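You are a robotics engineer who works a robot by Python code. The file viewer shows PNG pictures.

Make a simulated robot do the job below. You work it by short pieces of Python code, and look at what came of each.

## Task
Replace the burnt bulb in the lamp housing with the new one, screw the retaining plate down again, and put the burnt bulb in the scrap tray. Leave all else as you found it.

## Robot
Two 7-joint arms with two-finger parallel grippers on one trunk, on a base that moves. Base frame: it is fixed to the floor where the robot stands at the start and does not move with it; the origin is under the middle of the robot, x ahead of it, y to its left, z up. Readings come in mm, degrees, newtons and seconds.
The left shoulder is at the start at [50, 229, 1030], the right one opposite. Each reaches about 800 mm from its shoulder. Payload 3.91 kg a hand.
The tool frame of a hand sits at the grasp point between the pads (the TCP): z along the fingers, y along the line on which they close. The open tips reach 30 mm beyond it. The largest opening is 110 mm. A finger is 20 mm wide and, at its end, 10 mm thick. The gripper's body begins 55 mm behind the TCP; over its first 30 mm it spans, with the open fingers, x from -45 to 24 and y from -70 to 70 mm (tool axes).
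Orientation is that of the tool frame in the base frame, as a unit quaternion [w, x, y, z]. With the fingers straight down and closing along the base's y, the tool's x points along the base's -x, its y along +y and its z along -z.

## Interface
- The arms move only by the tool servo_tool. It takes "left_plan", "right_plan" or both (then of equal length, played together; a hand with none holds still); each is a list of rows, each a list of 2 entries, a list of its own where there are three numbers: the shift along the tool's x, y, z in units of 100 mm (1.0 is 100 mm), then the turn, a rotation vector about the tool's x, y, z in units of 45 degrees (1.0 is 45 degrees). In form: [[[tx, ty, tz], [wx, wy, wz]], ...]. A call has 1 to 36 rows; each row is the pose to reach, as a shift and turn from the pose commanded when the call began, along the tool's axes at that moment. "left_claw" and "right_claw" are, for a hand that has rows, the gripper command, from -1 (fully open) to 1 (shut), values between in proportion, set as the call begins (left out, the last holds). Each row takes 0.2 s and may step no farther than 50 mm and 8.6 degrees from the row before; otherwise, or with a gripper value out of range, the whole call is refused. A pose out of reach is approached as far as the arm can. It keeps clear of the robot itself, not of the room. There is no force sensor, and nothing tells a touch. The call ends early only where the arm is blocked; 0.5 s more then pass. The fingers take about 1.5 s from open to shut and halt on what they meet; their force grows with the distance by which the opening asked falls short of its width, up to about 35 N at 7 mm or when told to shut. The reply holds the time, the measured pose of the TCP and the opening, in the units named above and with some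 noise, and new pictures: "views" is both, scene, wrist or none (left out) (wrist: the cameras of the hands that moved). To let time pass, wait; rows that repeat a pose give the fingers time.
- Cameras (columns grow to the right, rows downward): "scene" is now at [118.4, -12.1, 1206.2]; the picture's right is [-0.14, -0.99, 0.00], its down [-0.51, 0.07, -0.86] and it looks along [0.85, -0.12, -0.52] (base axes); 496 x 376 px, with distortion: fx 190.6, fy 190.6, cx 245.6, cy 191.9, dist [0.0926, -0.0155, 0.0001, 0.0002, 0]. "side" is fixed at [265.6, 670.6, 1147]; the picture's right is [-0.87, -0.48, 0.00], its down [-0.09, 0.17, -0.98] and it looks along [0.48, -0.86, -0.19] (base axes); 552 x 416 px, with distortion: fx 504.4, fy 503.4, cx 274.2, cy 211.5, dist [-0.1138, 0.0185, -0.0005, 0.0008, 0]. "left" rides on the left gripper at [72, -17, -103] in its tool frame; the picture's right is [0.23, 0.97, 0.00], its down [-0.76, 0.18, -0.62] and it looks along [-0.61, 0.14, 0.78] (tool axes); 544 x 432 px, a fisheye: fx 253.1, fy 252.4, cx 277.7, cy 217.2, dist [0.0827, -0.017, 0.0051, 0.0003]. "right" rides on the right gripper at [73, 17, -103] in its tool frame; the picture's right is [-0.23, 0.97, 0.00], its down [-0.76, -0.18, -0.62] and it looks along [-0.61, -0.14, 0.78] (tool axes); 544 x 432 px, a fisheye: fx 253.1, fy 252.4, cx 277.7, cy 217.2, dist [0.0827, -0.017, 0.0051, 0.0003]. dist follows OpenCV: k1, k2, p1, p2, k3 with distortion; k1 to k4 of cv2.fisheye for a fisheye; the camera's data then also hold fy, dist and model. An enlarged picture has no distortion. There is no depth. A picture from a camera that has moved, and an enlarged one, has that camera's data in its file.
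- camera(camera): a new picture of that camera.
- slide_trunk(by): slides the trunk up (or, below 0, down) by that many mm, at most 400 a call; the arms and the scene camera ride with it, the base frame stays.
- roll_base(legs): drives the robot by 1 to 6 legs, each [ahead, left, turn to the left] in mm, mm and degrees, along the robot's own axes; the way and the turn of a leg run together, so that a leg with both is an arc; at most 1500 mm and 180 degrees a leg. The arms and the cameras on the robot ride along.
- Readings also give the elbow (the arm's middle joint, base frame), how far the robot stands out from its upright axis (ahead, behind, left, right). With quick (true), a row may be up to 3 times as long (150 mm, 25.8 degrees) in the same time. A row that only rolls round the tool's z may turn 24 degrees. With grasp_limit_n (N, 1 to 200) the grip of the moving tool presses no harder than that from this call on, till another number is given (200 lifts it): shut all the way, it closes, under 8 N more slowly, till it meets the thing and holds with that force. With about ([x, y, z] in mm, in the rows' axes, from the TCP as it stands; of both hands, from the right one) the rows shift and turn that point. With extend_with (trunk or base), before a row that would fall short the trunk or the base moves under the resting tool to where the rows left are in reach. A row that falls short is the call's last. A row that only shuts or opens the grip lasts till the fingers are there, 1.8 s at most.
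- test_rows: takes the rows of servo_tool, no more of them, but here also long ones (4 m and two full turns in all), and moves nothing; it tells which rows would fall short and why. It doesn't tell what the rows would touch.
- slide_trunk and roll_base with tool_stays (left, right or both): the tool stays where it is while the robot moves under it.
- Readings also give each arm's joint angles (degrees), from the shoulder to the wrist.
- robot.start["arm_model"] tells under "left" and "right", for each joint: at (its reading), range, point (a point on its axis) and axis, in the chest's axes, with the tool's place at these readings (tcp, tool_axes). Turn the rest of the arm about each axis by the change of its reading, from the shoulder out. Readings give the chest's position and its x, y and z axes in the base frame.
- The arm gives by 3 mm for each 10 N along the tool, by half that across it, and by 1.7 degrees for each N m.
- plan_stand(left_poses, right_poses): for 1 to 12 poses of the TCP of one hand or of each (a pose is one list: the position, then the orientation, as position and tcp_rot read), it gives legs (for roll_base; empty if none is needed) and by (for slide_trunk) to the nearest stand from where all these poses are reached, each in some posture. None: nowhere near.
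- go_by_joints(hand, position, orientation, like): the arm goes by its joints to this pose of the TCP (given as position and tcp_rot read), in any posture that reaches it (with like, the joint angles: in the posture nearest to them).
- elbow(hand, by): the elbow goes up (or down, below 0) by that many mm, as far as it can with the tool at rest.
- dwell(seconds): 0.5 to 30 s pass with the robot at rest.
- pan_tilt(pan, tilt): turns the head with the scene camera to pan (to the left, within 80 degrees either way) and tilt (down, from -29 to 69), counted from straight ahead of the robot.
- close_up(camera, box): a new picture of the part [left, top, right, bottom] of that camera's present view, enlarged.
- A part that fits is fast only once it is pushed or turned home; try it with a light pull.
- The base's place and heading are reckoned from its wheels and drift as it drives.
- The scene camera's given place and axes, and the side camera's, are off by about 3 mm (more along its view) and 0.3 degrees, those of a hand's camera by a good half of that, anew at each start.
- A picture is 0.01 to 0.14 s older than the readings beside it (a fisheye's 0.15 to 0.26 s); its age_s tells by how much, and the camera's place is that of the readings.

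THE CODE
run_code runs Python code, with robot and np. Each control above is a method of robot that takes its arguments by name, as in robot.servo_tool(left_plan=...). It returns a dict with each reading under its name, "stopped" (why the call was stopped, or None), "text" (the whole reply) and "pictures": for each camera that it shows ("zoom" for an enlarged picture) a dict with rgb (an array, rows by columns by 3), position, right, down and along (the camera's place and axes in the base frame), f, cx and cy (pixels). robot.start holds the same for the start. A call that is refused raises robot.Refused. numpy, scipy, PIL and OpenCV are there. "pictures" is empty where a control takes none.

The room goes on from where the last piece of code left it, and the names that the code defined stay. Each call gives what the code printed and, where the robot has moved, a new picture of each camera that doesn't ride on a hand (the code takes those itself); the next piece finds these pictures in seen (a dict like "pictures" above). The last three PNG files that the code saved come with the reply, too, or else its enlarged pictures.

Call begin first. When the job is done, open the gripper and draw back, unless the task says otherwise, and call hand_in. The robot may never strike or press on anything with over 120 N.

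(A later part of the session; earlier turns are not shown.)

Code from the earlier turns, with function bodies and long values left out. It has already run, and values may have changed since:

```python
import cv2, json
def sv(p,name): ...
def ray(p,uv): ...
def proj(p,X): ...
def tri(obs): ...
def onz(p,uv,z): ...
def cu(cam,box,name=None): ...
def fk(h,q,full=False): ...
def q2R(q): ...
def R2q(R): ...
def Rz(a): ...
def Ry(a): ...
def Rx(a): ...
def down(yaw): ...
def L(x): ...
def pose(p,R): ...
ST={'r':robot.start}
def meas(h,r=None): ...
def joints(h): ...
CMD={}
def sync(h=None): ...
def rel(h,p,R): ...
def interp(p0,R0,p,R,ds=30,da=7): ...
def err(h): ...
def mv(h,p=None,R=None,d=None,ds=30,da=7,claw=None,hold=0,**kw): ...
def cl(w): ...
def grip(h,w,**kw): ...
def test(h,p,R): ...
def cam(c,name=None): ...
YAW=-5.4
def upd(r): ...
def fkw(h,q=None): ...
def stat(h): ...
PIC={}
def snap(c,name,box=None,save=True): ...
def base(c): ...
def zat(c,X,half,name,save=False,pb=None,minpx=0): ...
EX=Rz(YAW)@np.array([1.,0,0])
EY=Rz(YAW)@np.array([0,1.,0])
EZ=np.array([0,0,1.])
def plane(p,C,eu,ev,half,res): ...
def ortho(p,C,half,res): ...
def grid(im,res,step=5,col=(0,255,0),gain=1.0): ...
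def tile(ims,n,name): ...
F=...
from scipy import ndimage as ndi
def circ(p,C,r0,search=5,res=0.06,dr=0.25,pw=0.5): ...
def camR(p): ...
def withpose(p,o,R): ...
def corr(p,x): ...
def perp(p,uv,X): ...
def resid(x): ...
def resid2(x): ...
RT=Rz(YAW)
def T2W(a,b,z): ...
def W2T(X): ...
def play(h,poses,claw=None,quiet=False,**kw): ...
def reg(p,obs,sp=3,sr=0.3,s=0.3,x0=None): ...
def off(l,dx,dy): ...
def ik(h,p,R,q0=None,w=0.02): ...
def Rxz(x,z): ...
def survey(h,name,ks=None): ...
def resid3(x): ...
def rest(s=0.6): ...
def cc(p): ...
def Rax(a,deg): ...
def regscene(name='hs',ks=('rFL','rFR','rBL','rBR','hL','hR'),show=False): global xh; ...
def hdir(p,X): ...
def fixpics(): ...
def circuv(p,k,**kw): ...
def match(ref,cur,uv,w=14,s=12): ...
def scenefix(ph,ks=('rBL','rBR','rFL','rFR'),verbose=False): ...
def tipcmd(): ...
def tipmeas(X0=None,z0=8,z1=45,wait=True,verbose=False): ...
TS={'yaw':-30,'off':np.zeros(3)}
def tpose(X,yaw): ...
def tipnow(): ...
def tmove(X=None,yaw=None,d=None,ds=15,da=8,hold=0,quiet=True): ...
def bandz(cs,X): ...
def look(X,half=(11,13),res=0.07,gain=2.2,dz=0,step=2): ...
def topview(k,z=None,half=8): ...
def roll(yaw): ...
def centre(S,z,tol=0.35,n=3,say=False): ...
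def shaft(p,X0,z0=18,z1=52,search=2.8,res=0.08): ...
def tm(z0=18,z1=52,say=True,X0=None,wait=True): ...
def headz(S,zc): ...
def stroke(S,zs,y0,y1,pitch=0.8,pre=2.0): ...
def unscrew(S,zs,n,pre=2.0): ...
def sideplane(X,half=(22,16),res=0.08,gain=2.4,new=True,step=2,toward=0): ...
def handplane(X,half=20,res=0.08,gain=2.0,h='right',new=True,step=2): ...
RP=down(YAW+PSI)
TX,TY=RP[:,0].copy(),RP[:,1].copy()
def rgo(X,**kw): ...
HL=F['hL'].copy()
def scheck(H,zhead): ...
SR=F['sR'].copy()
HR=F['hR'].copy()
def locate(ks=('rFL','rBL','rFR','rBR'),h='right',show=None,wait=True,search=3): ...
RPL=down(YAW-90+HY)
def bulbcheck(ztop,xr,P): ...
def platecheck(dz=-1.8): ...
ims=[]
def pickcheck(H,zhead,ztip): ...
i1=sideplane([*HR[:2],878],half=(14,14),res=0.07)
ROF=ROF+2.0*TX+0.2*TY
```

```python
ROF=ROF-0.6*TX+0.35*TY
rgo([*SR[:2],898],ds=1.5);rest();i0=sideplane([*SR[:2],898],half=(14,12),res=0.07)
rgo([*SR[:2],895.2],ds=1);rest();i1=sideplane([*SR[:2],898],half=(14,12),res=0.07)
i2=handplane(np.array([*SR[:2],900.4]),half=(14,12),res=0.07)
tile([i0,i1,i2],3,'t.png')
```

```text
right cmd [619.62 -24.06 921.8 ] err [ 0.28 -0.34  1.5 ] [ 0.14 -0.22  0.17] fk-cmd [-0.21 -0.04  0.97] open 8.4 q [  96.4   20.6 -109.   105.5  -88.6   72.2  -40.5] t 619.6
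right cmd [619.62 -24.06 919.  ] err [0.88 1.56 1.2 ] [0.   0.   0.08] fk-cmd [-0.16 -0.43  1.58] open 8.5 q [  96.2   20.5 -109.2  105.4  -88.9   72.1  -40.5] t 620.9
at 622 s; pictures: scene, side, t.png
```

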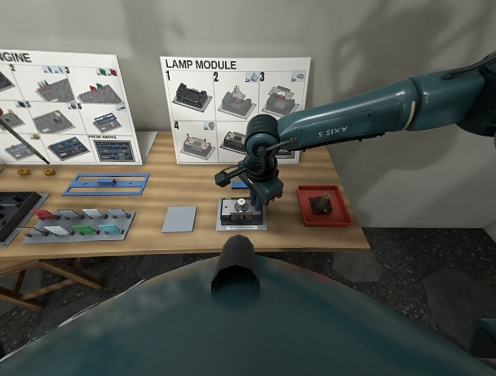

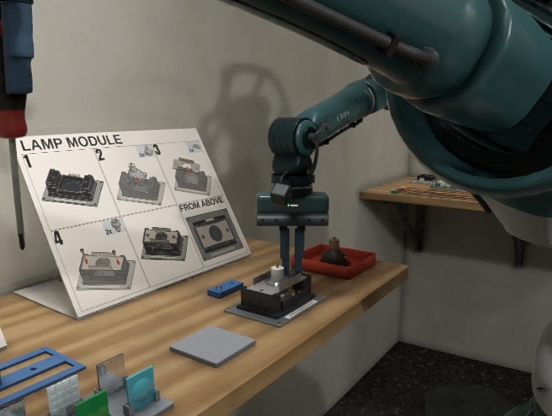

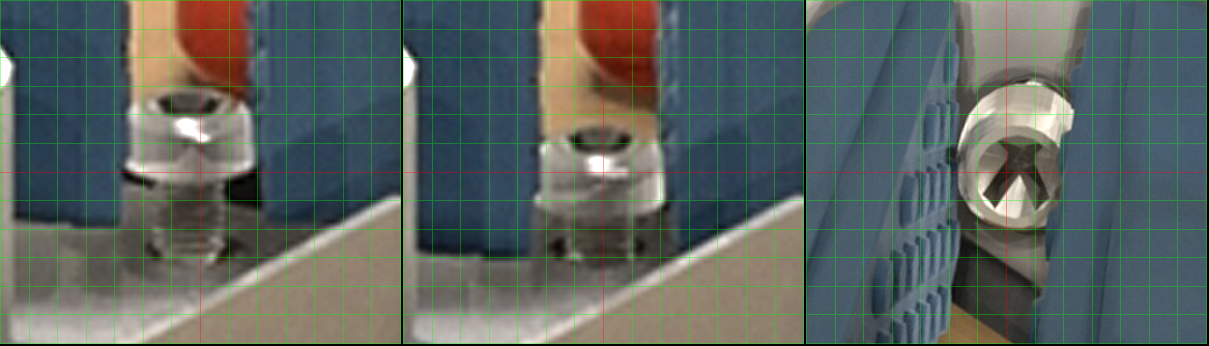

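```python
grip('right',17);rest();i0=sideplane([*SR[:2],898],half=(14,12),res=0.07)
rgo([*SR[:2],908],ds=4,quiet=True);rest();i1=sideplane([*SR[:2],898],half=(14,12),res=0.07)
i2=handplane(np.array([*SR[:2],900.4]),half=(14,12),res=0.07)
tile([i0,i1,i2],3,'u.png')
rgo([*SR[:2],937],ds=15,quiet=True)
ROF=-1.2*TY-0.4*TX
rgo([*HL[:2],937],ds=25,quiet=True);rgo([*HL[:2],885],ds=15,quiet=True);rgo([*HL[:2],875.5],ds=4);rest()
pickcheck(HL,871.9,876)
```

```text
right cmd [619.62 -24.06 919.  ] err [2.48 0.16 0.4 ] [ 0.04 -0.16  0.08] fk-cmd [1.09 0.3  0.96] open 17.6 q [  96.1   20.4 -109.2  105.1  -88.9   72.   -40.7] t 622.1
right cmd [729.52  24.22 899.3 ] err [1.08 0.18 0.  ] [ 0.1  -0.06  0.17] fk-cmd [ 0.18 -0.38  0.46] open 17.3 q [  89.3    4.4 -106.1   69.6  -84.9   74.6  -59.6] t 629.1
at 630 s; pictures: scene, side, u.png, t.png
```

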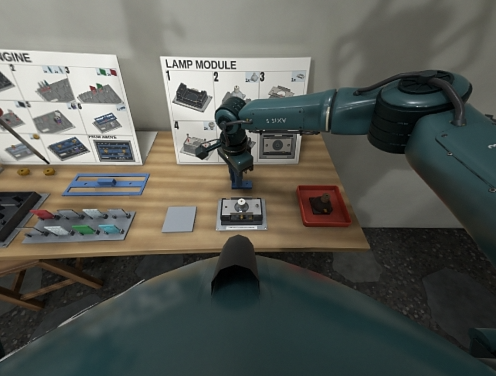

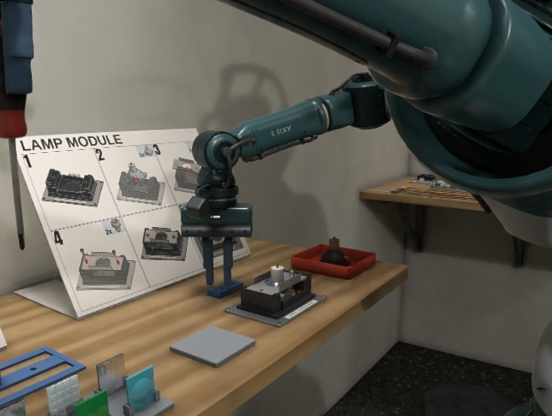

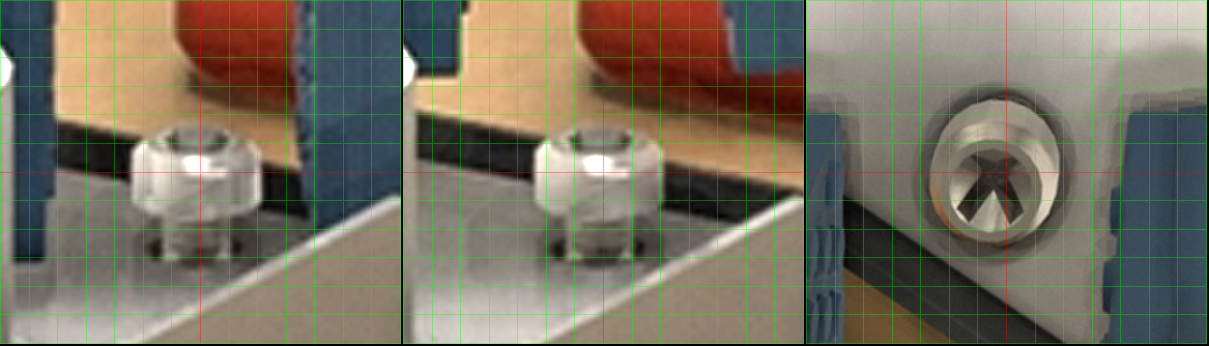

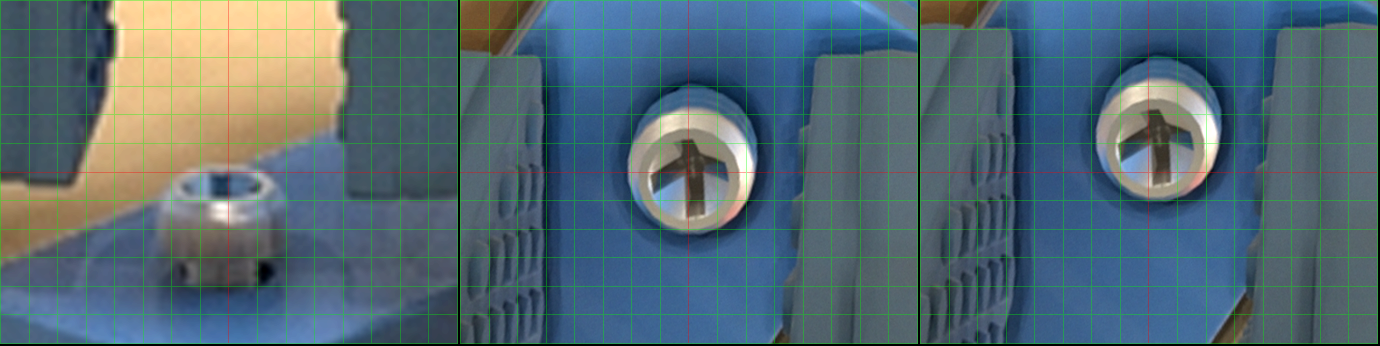

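```python
ROF=ROF-0.7*TX
rgo([*HL[:2],867.0],ds=3)
play('right',[CMD['right']],1.0,grasp_limit_n=7);rest(0.8);stat('right')
assert 6<ST['r']['right_opening']<10
mv('right',d=[0,0,6],ds=1.5,quiet=True);mv('right',d=[0,0,8],ds=4,quiet=True);rest()
i1=sideplane([*HL[:2],878],half=(14,14),res=0.07);tile([i1],1,'u.png')
rgo([*HL[:2],935],ds=15,quiet=True)
SL=F['sL'].copy();ROF=-1.3*TY+0.3*TX
rgo([*SL[:2],935],ds=25,quiet=True);rgo([*SL[:2],912],ds=10,quiet=True);rgo([*SL[:2],903],ds=3);rest()
scheck(np.array([*SL[:2],892.0]),908)
```

```text
right cmd [729.86  23.61 890.8 ] err [ 1.44 -0.61  1.7 ] [ 0.1  -0.06  0.17] fk-cmd [ 0.66 -0.7   0.99] open 17.3 q [  88.5    4.2 -106.5   68.9  -85.3   74.   -59.9] t 630.5
right cmd [729.86  23.61 890.8 ] err [0.54 0.39 2.  ] [ 0.1  -0.06  0.17] fk-cmd [ 0.43 -0.52  1.  ] open 8.1 q [  88.5    4.2 -106.5   69.   -85.4   74.   -59.8] t 631.7
right cmd [729.86  23.61 890.8 ] err [0.44 0.39 2.  ] [0.06 0.1  0.17] fk-cmd [ 0.4  -0.52  0.99] open 8.1 q [  88.5    4.2 -106.5   69.   -85.4   74.   -59.8] t 632.5
right cmd [626.98  58.94 926.8 ] err [0.72 0.76 2.  ] [-0.06 -0.1   0.27] fk-cmd [ 1.93 -0.64  0.78] open 8.1 q [  93.1    6.  -105.6   93.4  -87.7   74.6  -37.6] t 639.7
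at 640 s; pictures: scene, side, u.png, t.png
```

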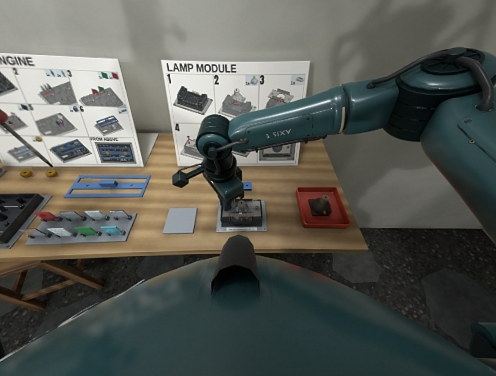

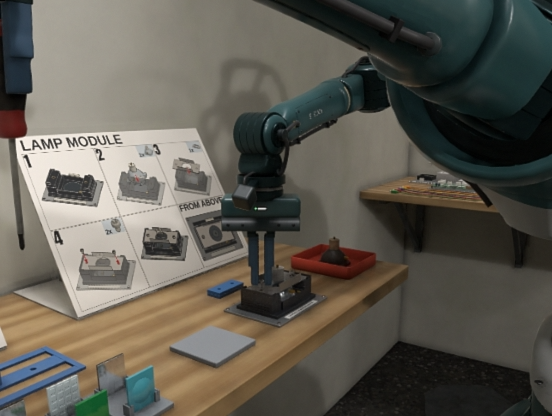

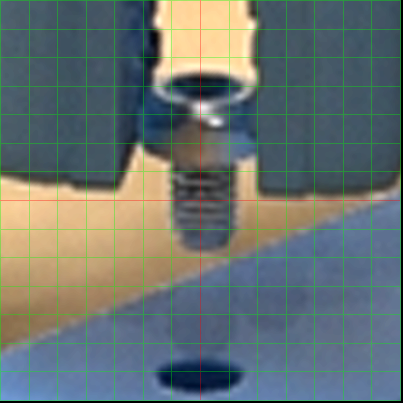

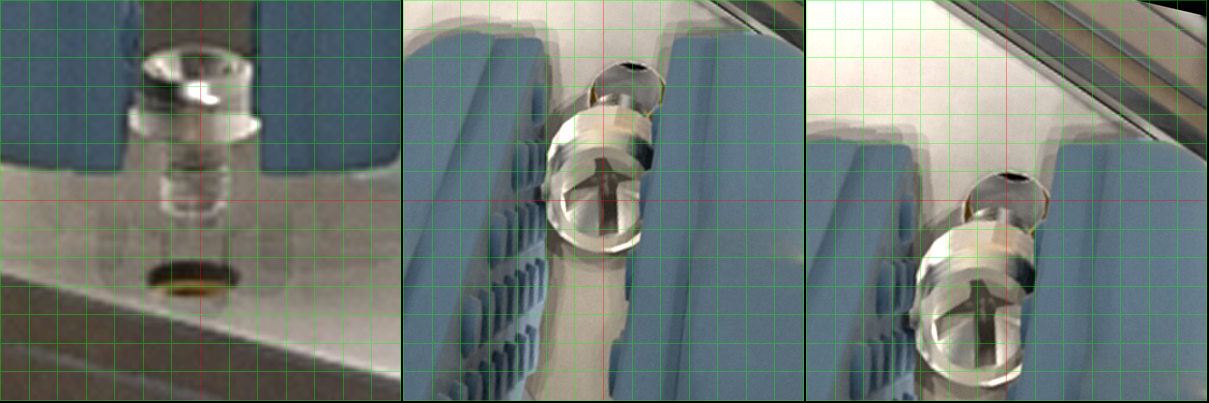

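```python
ROF=ROF-0.4*TX-0.15*TY
rgo([*SL[:2],898.5],ds=1.5);rest();i0=sideplane([*SL[:2],898],half=(14,12),res=0.07)
rgo([*SL[:2],895.6],ds=1);rest();i1=sideplane([*SL[:2],898],half=(14,12),res=0.07)
i2=handplane(np.array([*SL[:2],900.4]),half=(14,12),res=0.07)
tile([i0,i1,i2],3,'t.png')
```

```text
right cmd [627.04  58.52 922.3 ] err [ 0.76 -0.22  2.5 ] [0.   0.   0.27] fk-cmd [ 2.67 -1.17  1.29] open 8.1 q [  92.7    6.1 -105.9   93.3  -88.2   74.2  -37.7] t 641.5
right cmd [627.04  58.52 919.4 ] err [ 2.26 -0.32  1.3 ] [ 0.04 -0.16  0.17] fk-cmd [ 2.53 -0.87  1.9 ] open 8.2 q [  92.5    6.  -106.1   93.2  -88.4   74.   -37.7] t 642.9
at 644 s; pictures: scene, side, t.png
```

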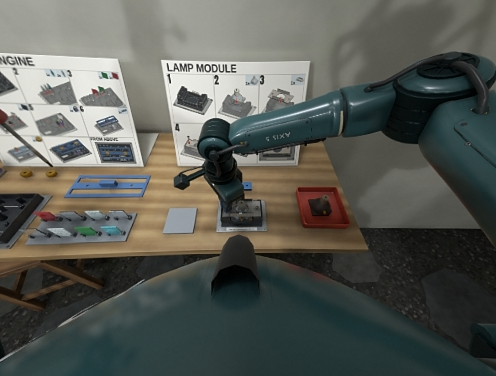

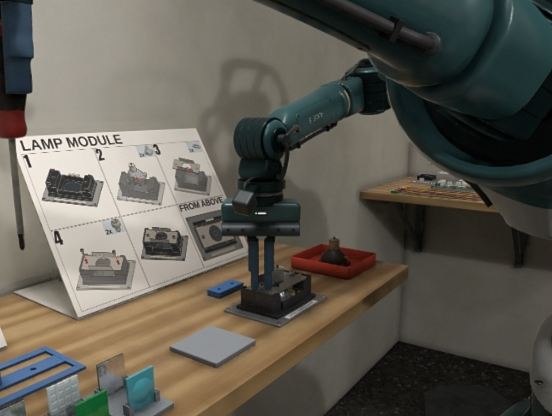

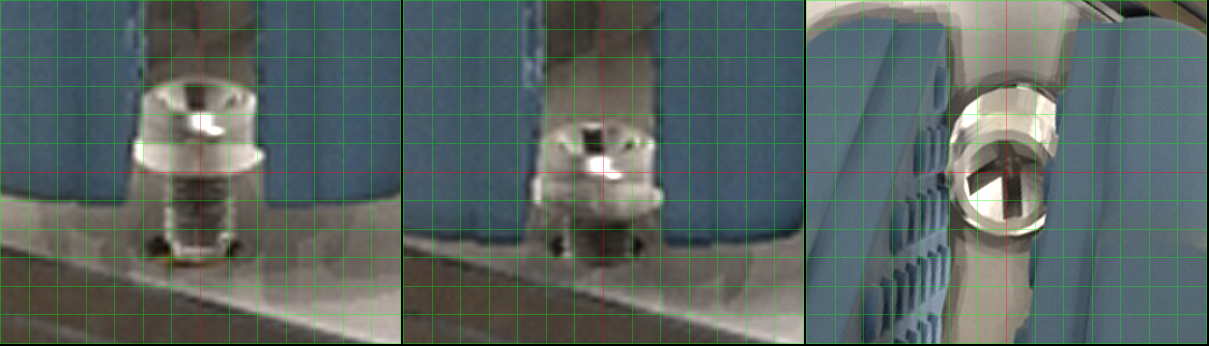

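```python
grip('right',17);rest()
rgo([*SL[:2],908],ds=4,quiet=True);rest();i1=sideplane([*SL[:2],898],half=(14,12),res=0.07)
rgo([*SL[:2],950],ds=15,quiet=True)
mv('right',T2W(-14,-50,985),RPL,claw=cl(62),quiet=True)
P,R,xr=locate(('rFL','rFR','rBR','rBL'));pb=base('right');ims=[i1]
for k in ('sL','sR'):
    X0=np.array([*F[k][:2],900.3]);c=corr(zat('right',X0,12,'tmp',pb=pb,minpx=70),xr)
    X,r_,im=circ(c,X0,3.6,search=2,dr=0.1);print(k,(X-X0)@RT);ims.append(grid(ortho(c,X0,8,0.045),0.045,2,gain=1.5))
tile(ims,3,'t.png')
mv('right',T2W(-20,-120,1060),quiet=True);mv('right',T2W(-20,-260,1150),down(YAW-90))
tmove(T2W(0,120,990),ds=30);tmove([*SL[:2],935],ds=20);roll(240)
tmove([*SL[:2],908],ds=8);X=tm()
tile(look(X,dz=-5)+[cv2.resize(v,None,fx=.5,fy=.5) for v in PIC['v']],4,'u.png')
```

```text
right cmd [627.04  58.52 919.4 ] err [ 1.66 -0.82  0.9 ] [0.16 0.04 0.02] fk-cmd [ 2.53 -1.17  0.22] open 16.8 q [  92.3    6.  -106.2   93.1  -88.5   73.9  -37.7] t 644.3
locate ['rFR', 'rBR'] [0.1 0.1] TCP [-12.43 -50.5  986.26] minus cmd [ 1.57 -0.5   1.26] rot [-0.01 -0.05 -0.17]
sL [ 0.35 -0.11  0.  ]
sR [ 0.12 -0.02  0.  ]
right cmd [ 580.22 -239.32 1150.  ] err [ 0.48 -1.38  1.8 ] [ 0.08 -0.08 -0.19] fk-cmd [ 0.86 -0.77  2.71] open 61.4 q [120.4  60.4 -95.7 114.6 -67.5 102.2 -33.7] t 652.8
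yaw 240 aim [ -0.28  41.82 908.  ] tip [ -0.73  42.11 907.45] diff [-0.46  0.29 -0.55] rd [-1.02  0.74 -0.6 ] [ 0.05 -0.1  -0.19] q7 132.9
at 661 s; pictures: scene, side, t.png, u.png
```

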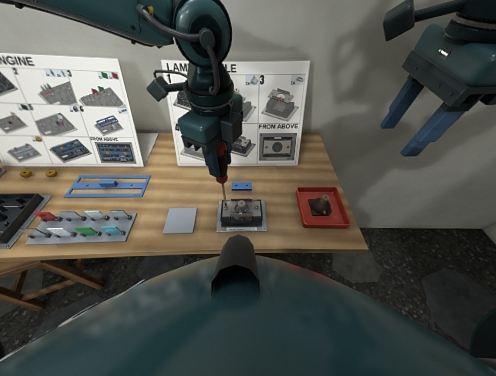

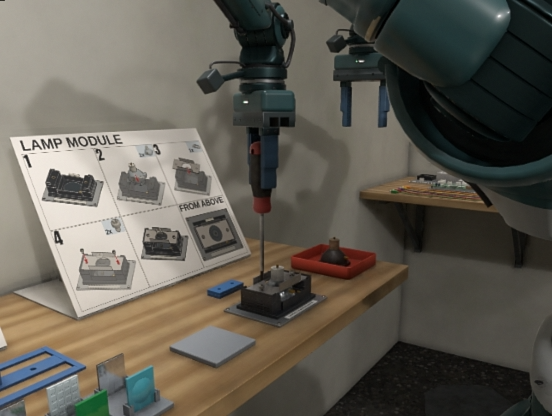

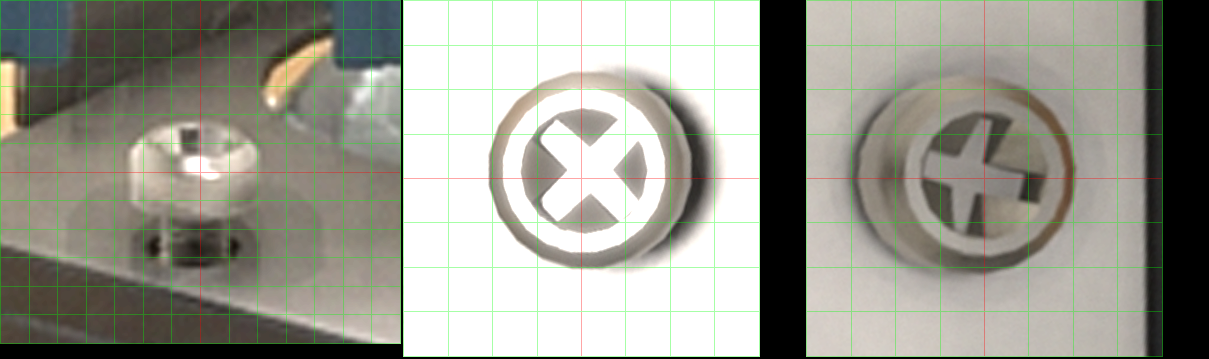

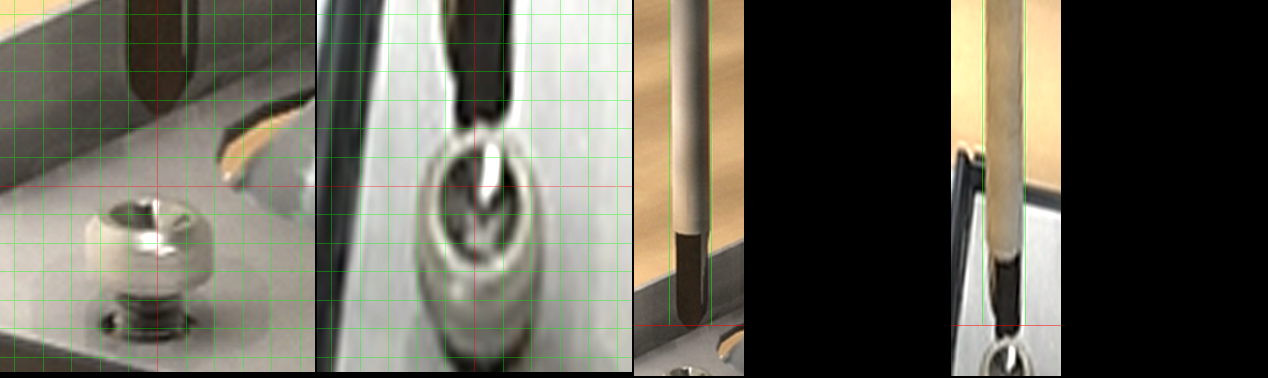

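```python
S=SL+0.1*EX+0.05*EY
TS['off']+=np.array([-0.3,0.2,-0.2])
tmove([S[0],S[1],902],yaw=214,ds=3);X=tm();ims=look(S,dz=4)[:1]
tmove([S[0],S[1],894.8],ds=1.5,hold=1);X=tm();ims+=look(S,dz=4)[:1]
for yw in (150,60,-40):
    tmove([S[0],S[1],894.8-(214-yw)/360*0.8],yaw=yw,da=6);X=tm();ims+=look(S,dz=4)[:1];print(headz(S,899))
tile(ims,5,'t.png')
```

```text
yaw 214 aim [ -0.18  41.87 902.  ] tip [ -0.03  41.78 901.4 ] diff [ 0.14 -0.1  -0.6 ] rd [-1.25  0.36  0.5 ] [0.08 0.14 0.11] q7 109.3
yaw 214 aim [ -0.18  41.87 894.8 ] tip [  0.33  41.76 896.7 ] diff [ 0.5  -0.12  1.9 ] rd [-2.77 -1.69  2.  ] [ 0.28 -0.17  0.11] q7 109.9
yaw 150 aim [ -0.18  41.87 894.66] tip [  0.26  41.75 896.51] diff [ 0.44 -0.12  1.85] rd [-1.3   0.27  0.74] [ 0.07 -0.14 -0.13] q7 48.2
900.2723618090453
yaw 60 aim [ -0.18  41.87 894.46] tip [  0.08  41.59 896.31] diff [ 0.25 -0.28  1.85] rd [-1.42 -0.63  0.34] [ 0.26  0.   -0.09] q7 -40.1
899.9509803921569
yaw -40 aim [ -0.18  41.87 894.24] tip [ -0.09  42.07 896.29] diff [0.08 0.2  2.05] rd [-2.49  0.44  0.36] [ 0.12 -0.3  -0.14] q7 -138.3
899.6604166666667
at 675 s; pictures: scene, side, t.png
```

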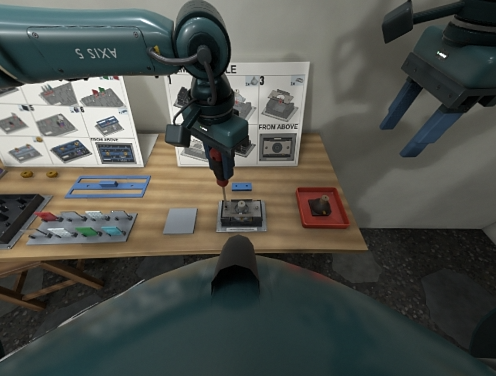

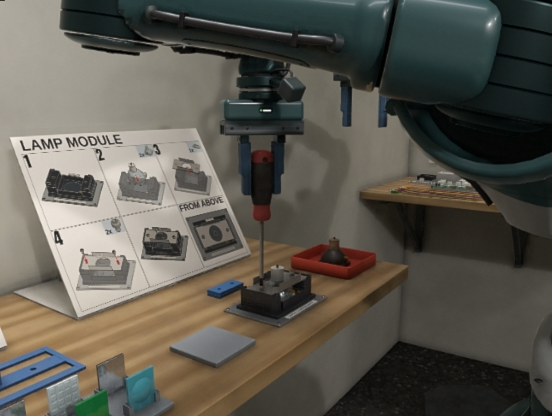

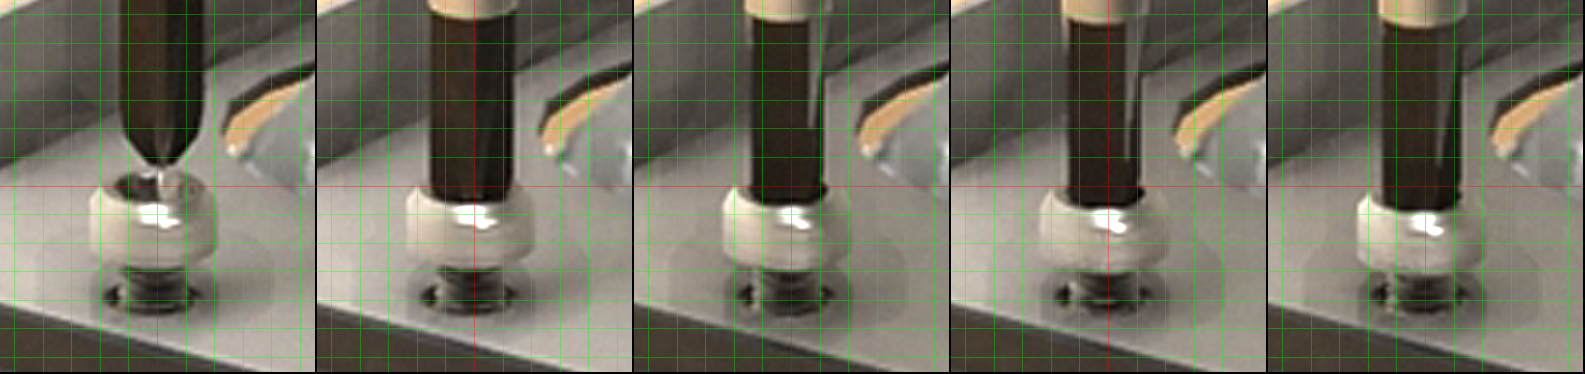

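```python
def screwin(S,zs,n,pre=2.0):
    ims=[]
    for i in range(n):
        tmove([S[0],S[1],zs+6],ds=3)
        X=stroke(S,zs,243,-40,pre=pre);d=X[2]-zs;zs=X[2];ims+=look(S,dz=2)[:1]
        print('  zs',round(zs,2),'moved',round(d,2),'head',round(headz(S,zs+3),2))
        if d>-0.25: break
    tile(ims,5,'t.png');return zs
zsL=screwin(S,896.25,4)
```

```text
yaw -40 aim [ -0.18  41.87 893.62] tip [  0.11  41.92 895.67] diff [0.29 0.05 2.05] rd [-0.14  1.06  0.58] [-0.04 -0.11 -0.4 ] q7 -139.1
  zs 895.67 moved -0.58 head 899.29
yaw -40 aim [ -0.18  41.87 893.04] tip [ -0.06  41.95 895.09] diff [0.12 0.08 2.05] rd [-1.09 -0.54  0.86] [ 0.23 -0.34  0.22] q7 -138.4
  zs 895.09 moved -0.58 head 898.47
!! large error (array([-0.71, -0.15, -4.79]), array([-0.15, -0.21,  0.04]))
clock: 708.9
left_position: [627.3, 56.9, 1064.2]
left_tcp_rot: [0.002, 0.876, 0.482, 0.001]
left_opening: 32.4
left_joint angles: [128.7, 17.0, -120.9, 106.2, -56.6, 66.3, 134.5]
left_elbow: [545.8, 326.0, 1367.0]
right_position: [579.1, -240.4, 1152.5]
right_tcp_rot: [0.001, 0.741, 0.672, 0.001]
right_opening: 61.4
right_joint angles: [120.3, 60.3, -95.8, 114.7, -67.5, 102.2, -33.6]
right_elbow: [380.9, -454.0, 1270.6]
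left joints allow a turn about the tool's z of: [310.0, -60.0]
trunk travel left (down, up): [-405.0, 98.0]
robot x, y, heading: [230.2, 50.6, -5.0]
stands out: [457.0, 295.0, 368.0, 552.0]
chest position: [227.9, 51.2, 1185.2]
chest axes: [[0.9959, -0.0905, -0.0001], [0.0905, 0.9959, -0.0001], [0.0001, 0.0001, 1.0]]
head pan, tilt: [-1.0, 52.0]
!! large error (array([-0.71, -0.25, -4.69]), array([-0.15, -0.21, -0.11]))
clock: 709.2
left_position: [627.3, 56.8, 1064.3]
left_tcp_rot: [0.002, 0.877, 0.481, 0.001]
left_opening: 32.4
left_joint angles: [128.7, 17.0, -120.8, 106.2, -56.6, 66.4, 134.4]
left_elbow: [545.8, 326.0, 1367.0]
right_position: [579.1, -240.6, 1152.6]
right_tcp_rot: [0.001, 0.741, 0.672, 0.001]
right_opening: 61.4
right_joint angles: [120.3, 60.3, -95.8, 114.7, -67.6, 102.2, -33.6]
right_elbow: [380.9, -454.0, 1270.6]
left joints allow a turn about the tool's z of: [310.0, -60.0]
trunk travel left (down, up): [-405.0, 98.0]
robot x, y, heading: [230.2, 50.6, -5.0]
stands out: [457.0, 295.0, 367.0, 552.0]
chest position: [227.9, 51.0, 1185.2]
chest axes: [[0.9959, -0.0905, 0.0], [0.0905, 0.9959, 0.0], [0.0, 0.0, 1.0]]
head pan, tilt: [-1.0, 52.0]
yaw -40 aim [ -0.18  41.87 892.46] tip [  0.2   41.93 894.41] diff [0.38 0.06 1.95] rd [-0.47  0.32  1.34] [ 0.21 -0.09  0.12] q7 -138.9
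  zs 894.41 moved -0.68 head 898.08
yaw -40 aim [ -0.18  41.87 891.78] tip [ -0.03  41.98 893.83] diff [0.15 0.1  2.05] rd [-1.87  0.29  2.02] [ 0.12 -0.3  -0.14] q7 -139.1
  zs 893.83 moved -0.58 head 897.37
at 734 s; pictures: scene, side, t.png
```

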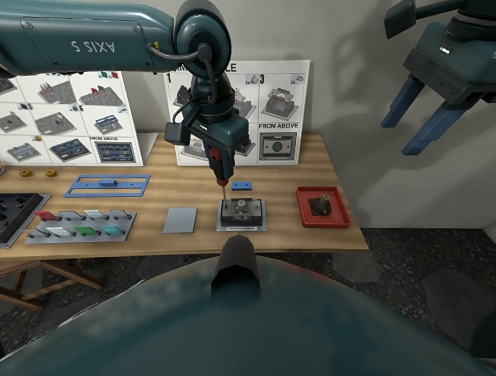

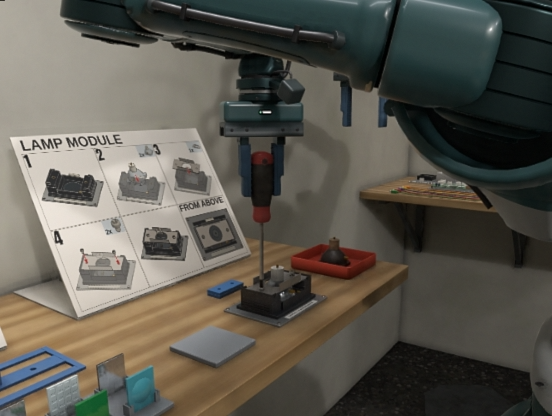

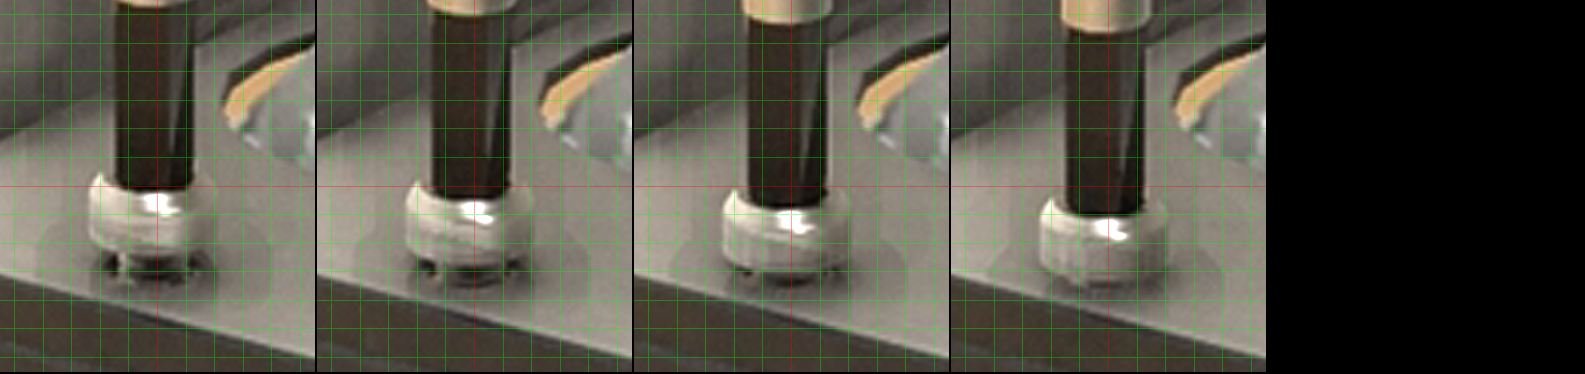

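```python
tmove([S[0],S[1],900],ds=3);tmove([S[0],S[1],934],ds=10)
S=SR+0.05*EX
tmove([S[0],S[1],934]);roll(247);tmove([S[0],S[1],908],ds=8);X=tm();TS['off']+=0.5*(X-tipnow())
tmove([S[0],S[1],902],ds=3);X=tm();ims=look(S,dz=4)[:1]
assert np.linalg.norm((X-S)[:2])<1.2
tmove([S[0],S[1],894.8],ds=1.5,hold=1);X=tm();ims+=look(S,dz=4)[:1]
for yw in (150,60,-40):
    tmove([S[0],S[1],894.8-(247-yw)/360*0.8],yaw=yw,da=6);X=tm();ims+=look(S,dz=4)[:1];print(headz(S,899))
tile(ims,5,'t.png');zsR=X[2]
```

```text
yaw 247 aim [  0.22 -41.89 908.  ] tip [  1.25 -41.9  908.2 ] diff [ 1.03 -0.01  0.2 ] rd [-1.87  0.58 -0.7 ] [-0.1  -0.06 -0.26] q7 128.6
yaw 247 aim [  0.22 -41.89 902.  ] tip [  0.43 -42.04 902.25] diff [ 0.21 -0.15  0.25] rd [-0.83  0.32 -1.  ] [-0.04 -0.16 -0.26] q7 128.9
yaw 247 aim [  0.22 -41.89 894.8 ] tip [  0.63 -41.82 896.75] diff [0.41 0.07 1.95] rd [-2.14  1.5   0.4 ] [-0.04 -0.16 -0.26] q7 129.1
yaw 150 aim [  0.22 -41.89 894.58] tip [  0.67 -42.14 896.38] diff [ 0.44 -0.25  1.8 ] rd [-1.14 -0.44  0.42] [-0.03 -0.11 -0.13] q7 45.7
900.0633514986376
yaw 60 aim [  0.22 -41.89 894.38] tip [  0.34 -42.23 896.28] diff [ 0.12 -0.33  1.9 ] rd [-2.4   0.16  1.12] [ 0.05 -0.1  -0.09] q7 -38.8
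900.0647975077882
yaw -40 aim [  0.22 -41.89 894.16] tip [  0.48 -41.88 896.16] diff [0.26 0.01 2.  ] rd [-0.55  1.1   0.34] [ 0.11 -0.04 -0.25] q7 -136.3
899.8310954063604
at 759 s; pictures: scene, side, t.png
```

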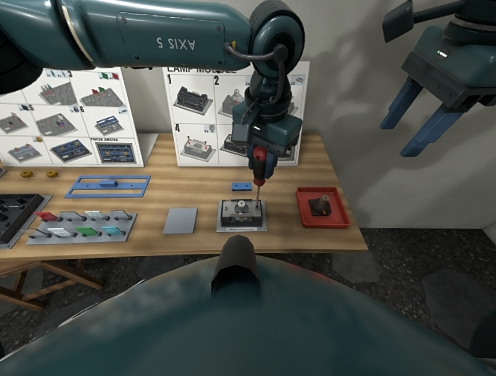

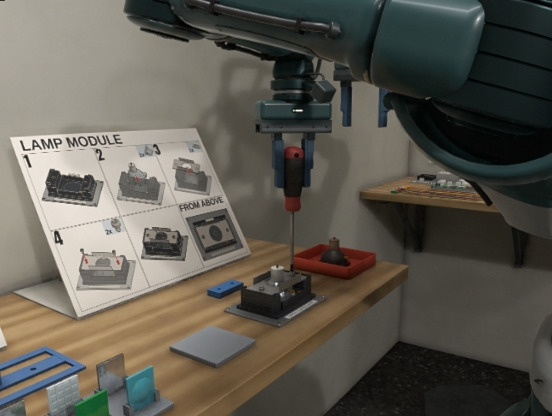

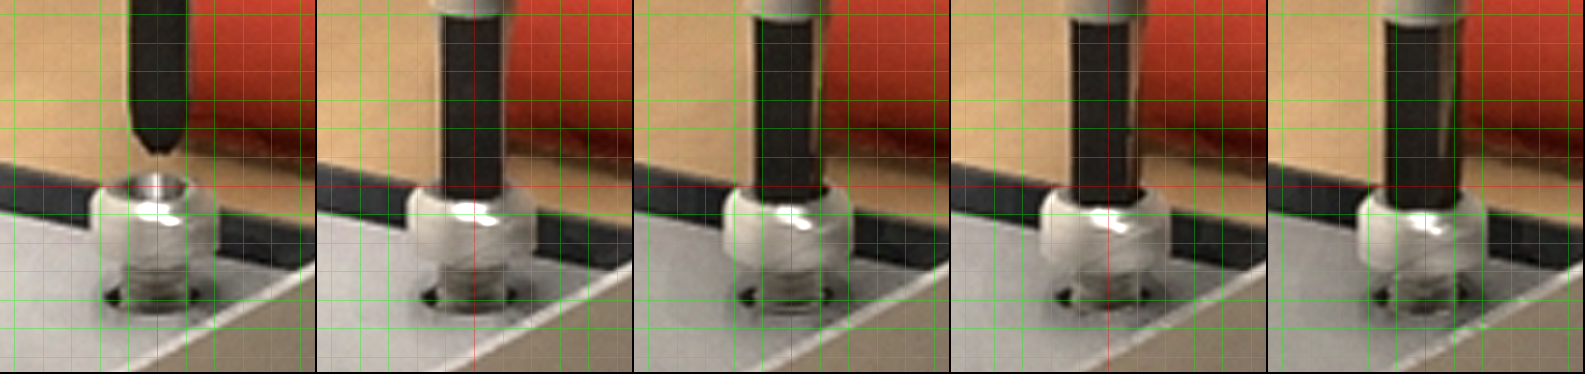

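```python
zsR=screwin(S,zsR,5)
```

```text
yaw -40 aim [  0.22 -41.89 893.53] tip [  0.38 -42.03 895.58] diff [ 0.16 -0.14  2.05] rd [-2.49  1.52 -0.13] [ 0.17 -0.19  0.01] q7 -136.0
  zs 895.58 moved -0.58 head 898.95
yaw -40 aim [  0.22 -41.89 892.95] tip [  0.45 -41.88 894.95] diff [0.23 0.01 2.  ] rd [-2.13 -0.16  0.35] [-0.04 -0.11 -0.14] q7 -136.1
  zs 894.95 moved -0.63 head 898.69
yaw -40 aim [  0.22 -41.89 892.33] tip [  0.3  -41.86 894.38] diff [0.08 0.03 2.05] rd [-1.54 -0.1   0.47] [ 0.23 -0.34  0.12] q7 -135.8
  zs 894.38 moved -0.58 head 897.99
yaw -40 aim [  0.22 -41.89 891.75] tip [  0.25 -41.94 893.8 ] diff [ 0.03 -0.04  2.05] rd [-1.94 -0.14  0.05] [ 0.12 -0.3  -0.25] q7 -136.0
  zs 893.8 moved -0.58 head 897.28
yaw -40 aim [  0.22 -41.89 891.17] tip [  0.38 -41.87 893.17] diff [0.15 0.02 2.  ] rd [-1.85  1.07  0.93] [-0.09 -0.21 -0.14] q7 -136.1
  zs 893.17 moved -0.63 head 896.9
at 832 s; pictures: scene, side, t.png
```

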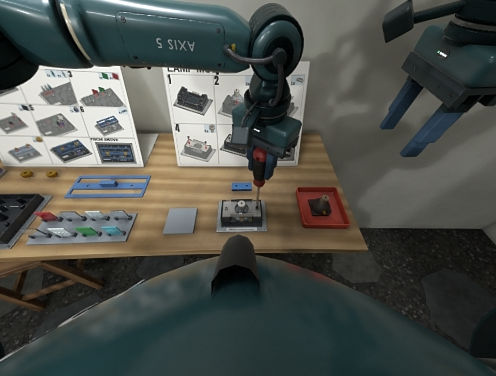

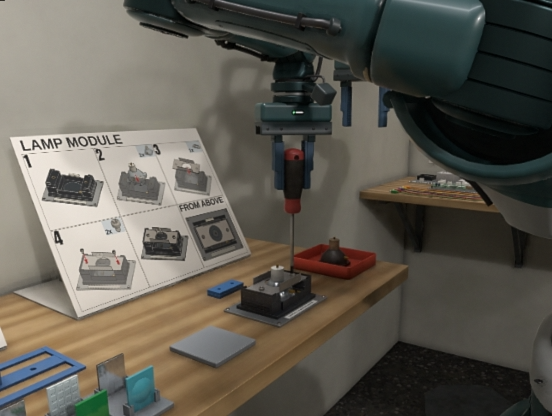

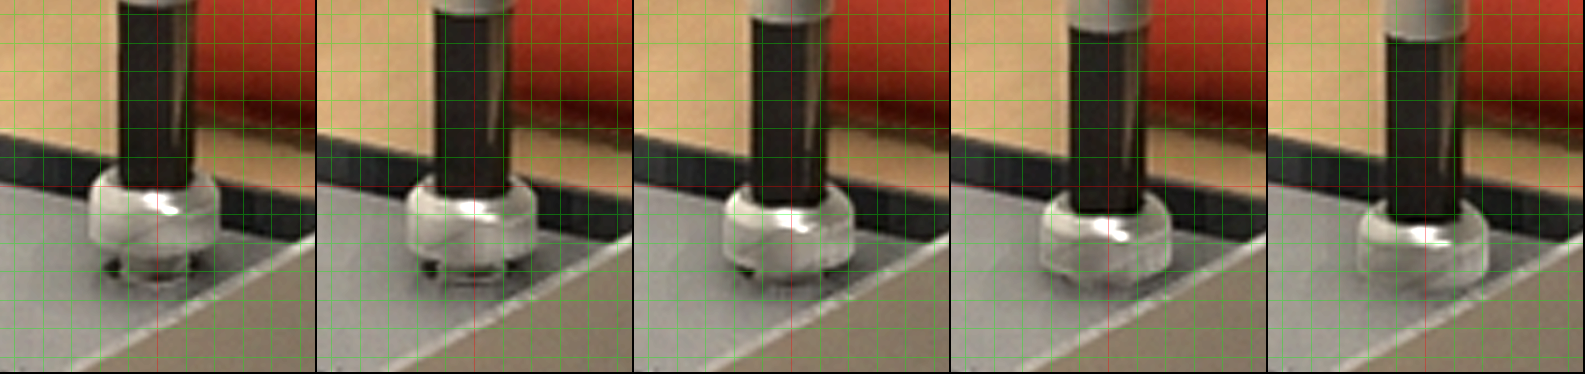

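```python
def headpatch(S):
    cs=PIC['cs'];v,u=hdir(cs,S);return plane(cs,np.array([S[0],S[1],893.6]),u,-EZ,(4.2,1.9),0.05).astype(float).mean(2)
def snug(S,y0,y1,step=15,z=890.5):
    ims=[];prev=headpatch(S);o0=ST['r']['left_opening'];zmin=1e9
    for yw in np.arange(y0-step,y1-0.1,-step):
        tmove([S[0],S[1],z],yaw=float(yw),da=5);X=tm(say=False);hp=headpatch(S)
        a=ndi.gaussian_filter(hp,2);b=ndi.gaussian_filter(prev,2);df=np.std(a/a.mean()-b/b.mean());prev=hp
        e=err('left')[1][2];zmin=min(zmin,X[2])
        print(yw,'z',round(X[2],2),'xy',(X-S)[:2]@RT[:2,:2],'lag',round(e,2),'q7',joints('left')[6],'open',ST['r']['left_opening'],'head change',round(df,3))
        ims.append(look(S,half=(7,9),dz=2,res=0.06,step=50)[0])
        if e>0.75 or ST['r']['left_opening']-o0>0.7 or X[2]-zmin>0.3: print('resistance');break
    tile(ims,6,'t.png')
tmove([S[0],S[1],899],ds=3);roll(243);tmove([S[0],S[1],899]);X=tm()
tmove([S[0],S[1],890.6],ds=2.5,hold=1);tmove(yaw=200,da=6);X=tm()
snug(S,200,20)
```

```text
yaw 243 aim [  0.22 -41.89 899.  ] tip [ -0.19 -42.58 897.65] diff [-0.42 -0.69 -1.35] rd [-1.57  0.58 -2.1 ] [-0.16  0.05 -0.37] q7 123.4
yaw 200 aim [  0.22 -41.89 890.6 ] tip [  0.66 -41.9  893.  ] diff [ 0.43 -0.01  2.4 ] rd [-2.32  1.57  0.9 ] [ 0.04 -0.34  0.1 ] q7 89.1
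185.0 z 892.95 xy [ 0.44 -0.09] lag -0.06 q7 76.3 open 32.3 head change 0.107
170.0 z 892.85 xy [ 0.39 -0.25] lag -0.11 q7 63.2 open 32.3 head change 0.056
155.0 z 892.8 xy [ 0.42 -0.37] lag -0.09 q7 49.9 open 32.3 head change 0.062
140.0 z 892.75 xy [ 0.35 -0.32] lag -0.14 q7 36.5 open 32.3 head change 0.066
125.0 z 892.7 xy [ 0.45 -0.41] lag -0.11 q7 21.9 open 32.3 head change 0.073
110.0 z 892.7 xy [ 0.3  -0.47] lag -0.06 q7 8.2 open 32.3 head change 0.067
95.0 z 892.7 xy [ 0.15 -0.38] lag -0.09 q7 -5.6 open 32.3 head change 0.053
80.0 z 892.7 xy [ 0.15 -0.5 ] lag -0.04 q7 -19.9 open 32.3 head change 0.062
65.0 z 892.75 xy [ 0.07 -0.29] lag -0.11 q7 -34.4 open 32.3 head change 0.038
50.0 z 892.75 xy [ 0.08 -0.27] lag -0.04 q7 -48.7 open 32.3 head change 0.035
35.0 z 892.8 xy [-0.01 -0.28] lag 0.2 q7 -62.9 open 32.3 head change 0.062
20.0 z 892.8 xy [-0.04 -0.24] lag -0.01 q7 -77.6 open 32.3 head change 0.045
at 859 s; pictures: scene, side, t.png
```

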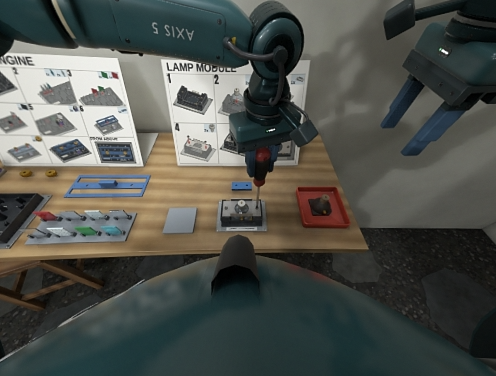

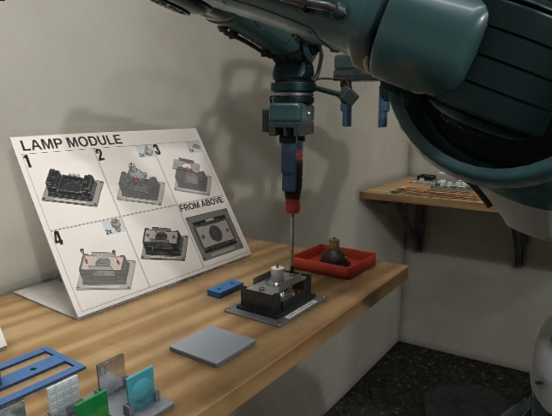

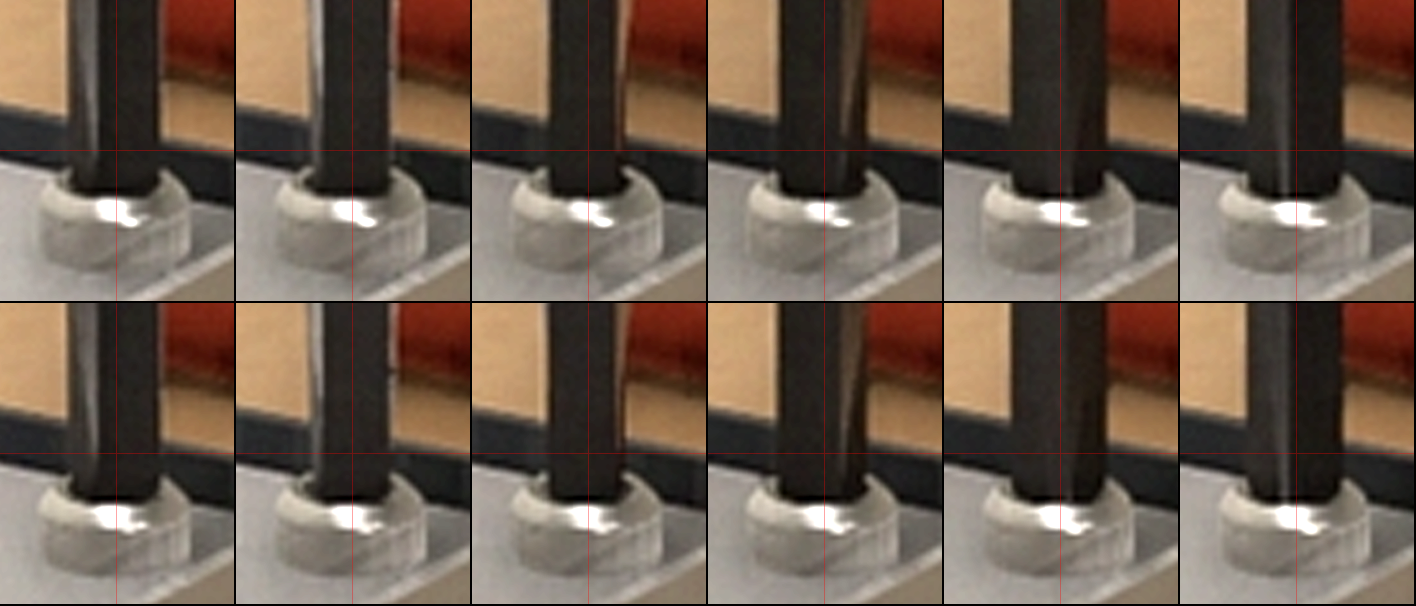

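```python
tmove([S[0],S[1],899.4],ds=3);tmove(yaw=-30);X=tm();ims=look(F['sR']);print(headz(F['sR'],896))
tmove([S[0],S[1],918],ds=6,yaw=0);rest();ims.append(topview('sR'))
tile(ims,3,'t.png')
```

```text
yaw -30 aim [  0.22 -41.89 899.4 ] tip [  0.59 -41.88 898.75] diff [ 0.37  0.01 -0.65] rd [-0.88  1.3  -1.9 ] [-0.07 -0.22  0.02] q7 -126.4
896.3207524271845
at 864 s; pictures: scene, side, t.png
```

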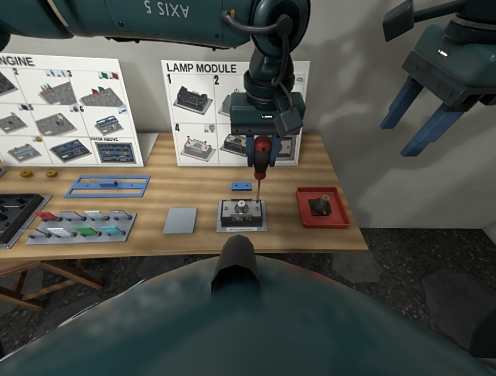

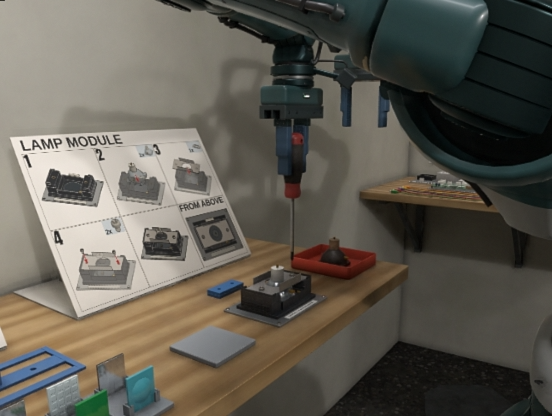

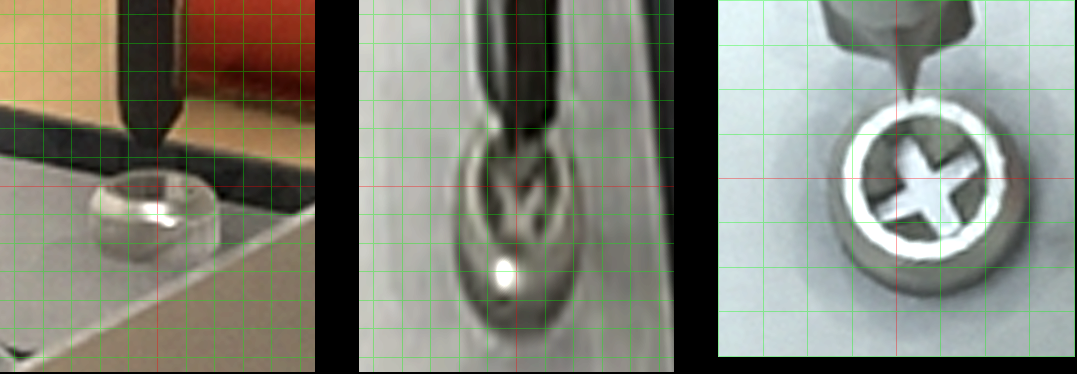

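```python
def tv(k,half=6):
    X=F[k].copy();p=zat('left',X,20,'tv',minpx=80)
    return grid(ortho(cc(p),X,half,0.045),0.045,50,gain=1.8)
tmove([S[0],S[1],900],ds=6);roll(114);X=tm()
tmove([S[0],S[1],890.3],ds=2.5,hold=1);X=tm();ims=[tv('sR')]
for yw in (110,106,102,98,94,88):
    tmove(yaw=yw,da=2);X=tm();ims.append(tv('sR'));print('   open',ST['r']['left_opening'])
tmove([S[0],S[1],900],ds=3);tmove([S[0],S[1],918],ds=6);rest();ims.append(tv('sR'))
tile(ims,4,'t.png')
```

```text
yaw 114 aim [  0.22 -41.89 900.  ] tip [  0.2  -41.05 898.85] diff [-0.02  0.85 -1.15] rd [-1.    0.48 -2.4 ] [ 0.07  0.09 -0.21] q7 11.4
yaw 114 aim [  0.22 -41.89 890.3 ] tip [  0.71 -41.98 892.6 ] diff [ 0.49 -0.09  2.3 ] rd [-1.48  0.23  0.9 ] [-0.23 -0.12 -0.21] q7 11.7
yaw 110 aim [  0.22 -41.89 890.3 ] tip [  0.65 -42.26 892.6 ] diff [ 0.42 -0.37  2.3 ] rd [-1.68  0.11  0.9 ] [-0.18  0.14  0.19] q7 8.5
   open 32.3
yaw 106 aim [  0.22 -41.89 890.3 ] tip [  0.62 -42.17 892.65] diff [ 0.39 -0.28  2.35] rd [-1.46 -0.17  0.9 ] [-0.16 -0.01  0.11] q7 4.6
   open 32.3
yaw 102 aim [  0.22 -41.89 890.3 ] tip [  0.56 -41.97 892.7 ] diff [ 0.33 -0.07  2.4 ] rd [0.16 1.7  0.8 ] [-0.17  0.15  0.05] q7 0.7
   open 32.3
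yaw 98 aim [  0.22 -41.89 890.3 ] tip [  0.54 -42.13 892.65] diff [ 0.32 -0.23  2.35] rd [-0.34  1.66  0.8 ] [-0.24 -0.09 -0.01] q7 -2.8
   open 32.3
yaw 94 aim [  0.22 -41.89 890.3 ] tip [  0.39 -42.19 892.65] diff [ 0.17 -0.3   2.35] rd [-1.97  0.73  0.9 ] [-0.08 -0.24  0.43] q7 -6.3
   open 32.3
yaw 88 aim [  0.22 -41.89 890.3 ] tip [  0.44 -42.2  892.65] diff [ 0.22 -0.3   2.35] rd [-1.83  1.89  2.3 ] [-0.17 -0.15  0.02] q7 -12.6
   open 32.3
at 880 s; pictures: scene, side, t.png
```

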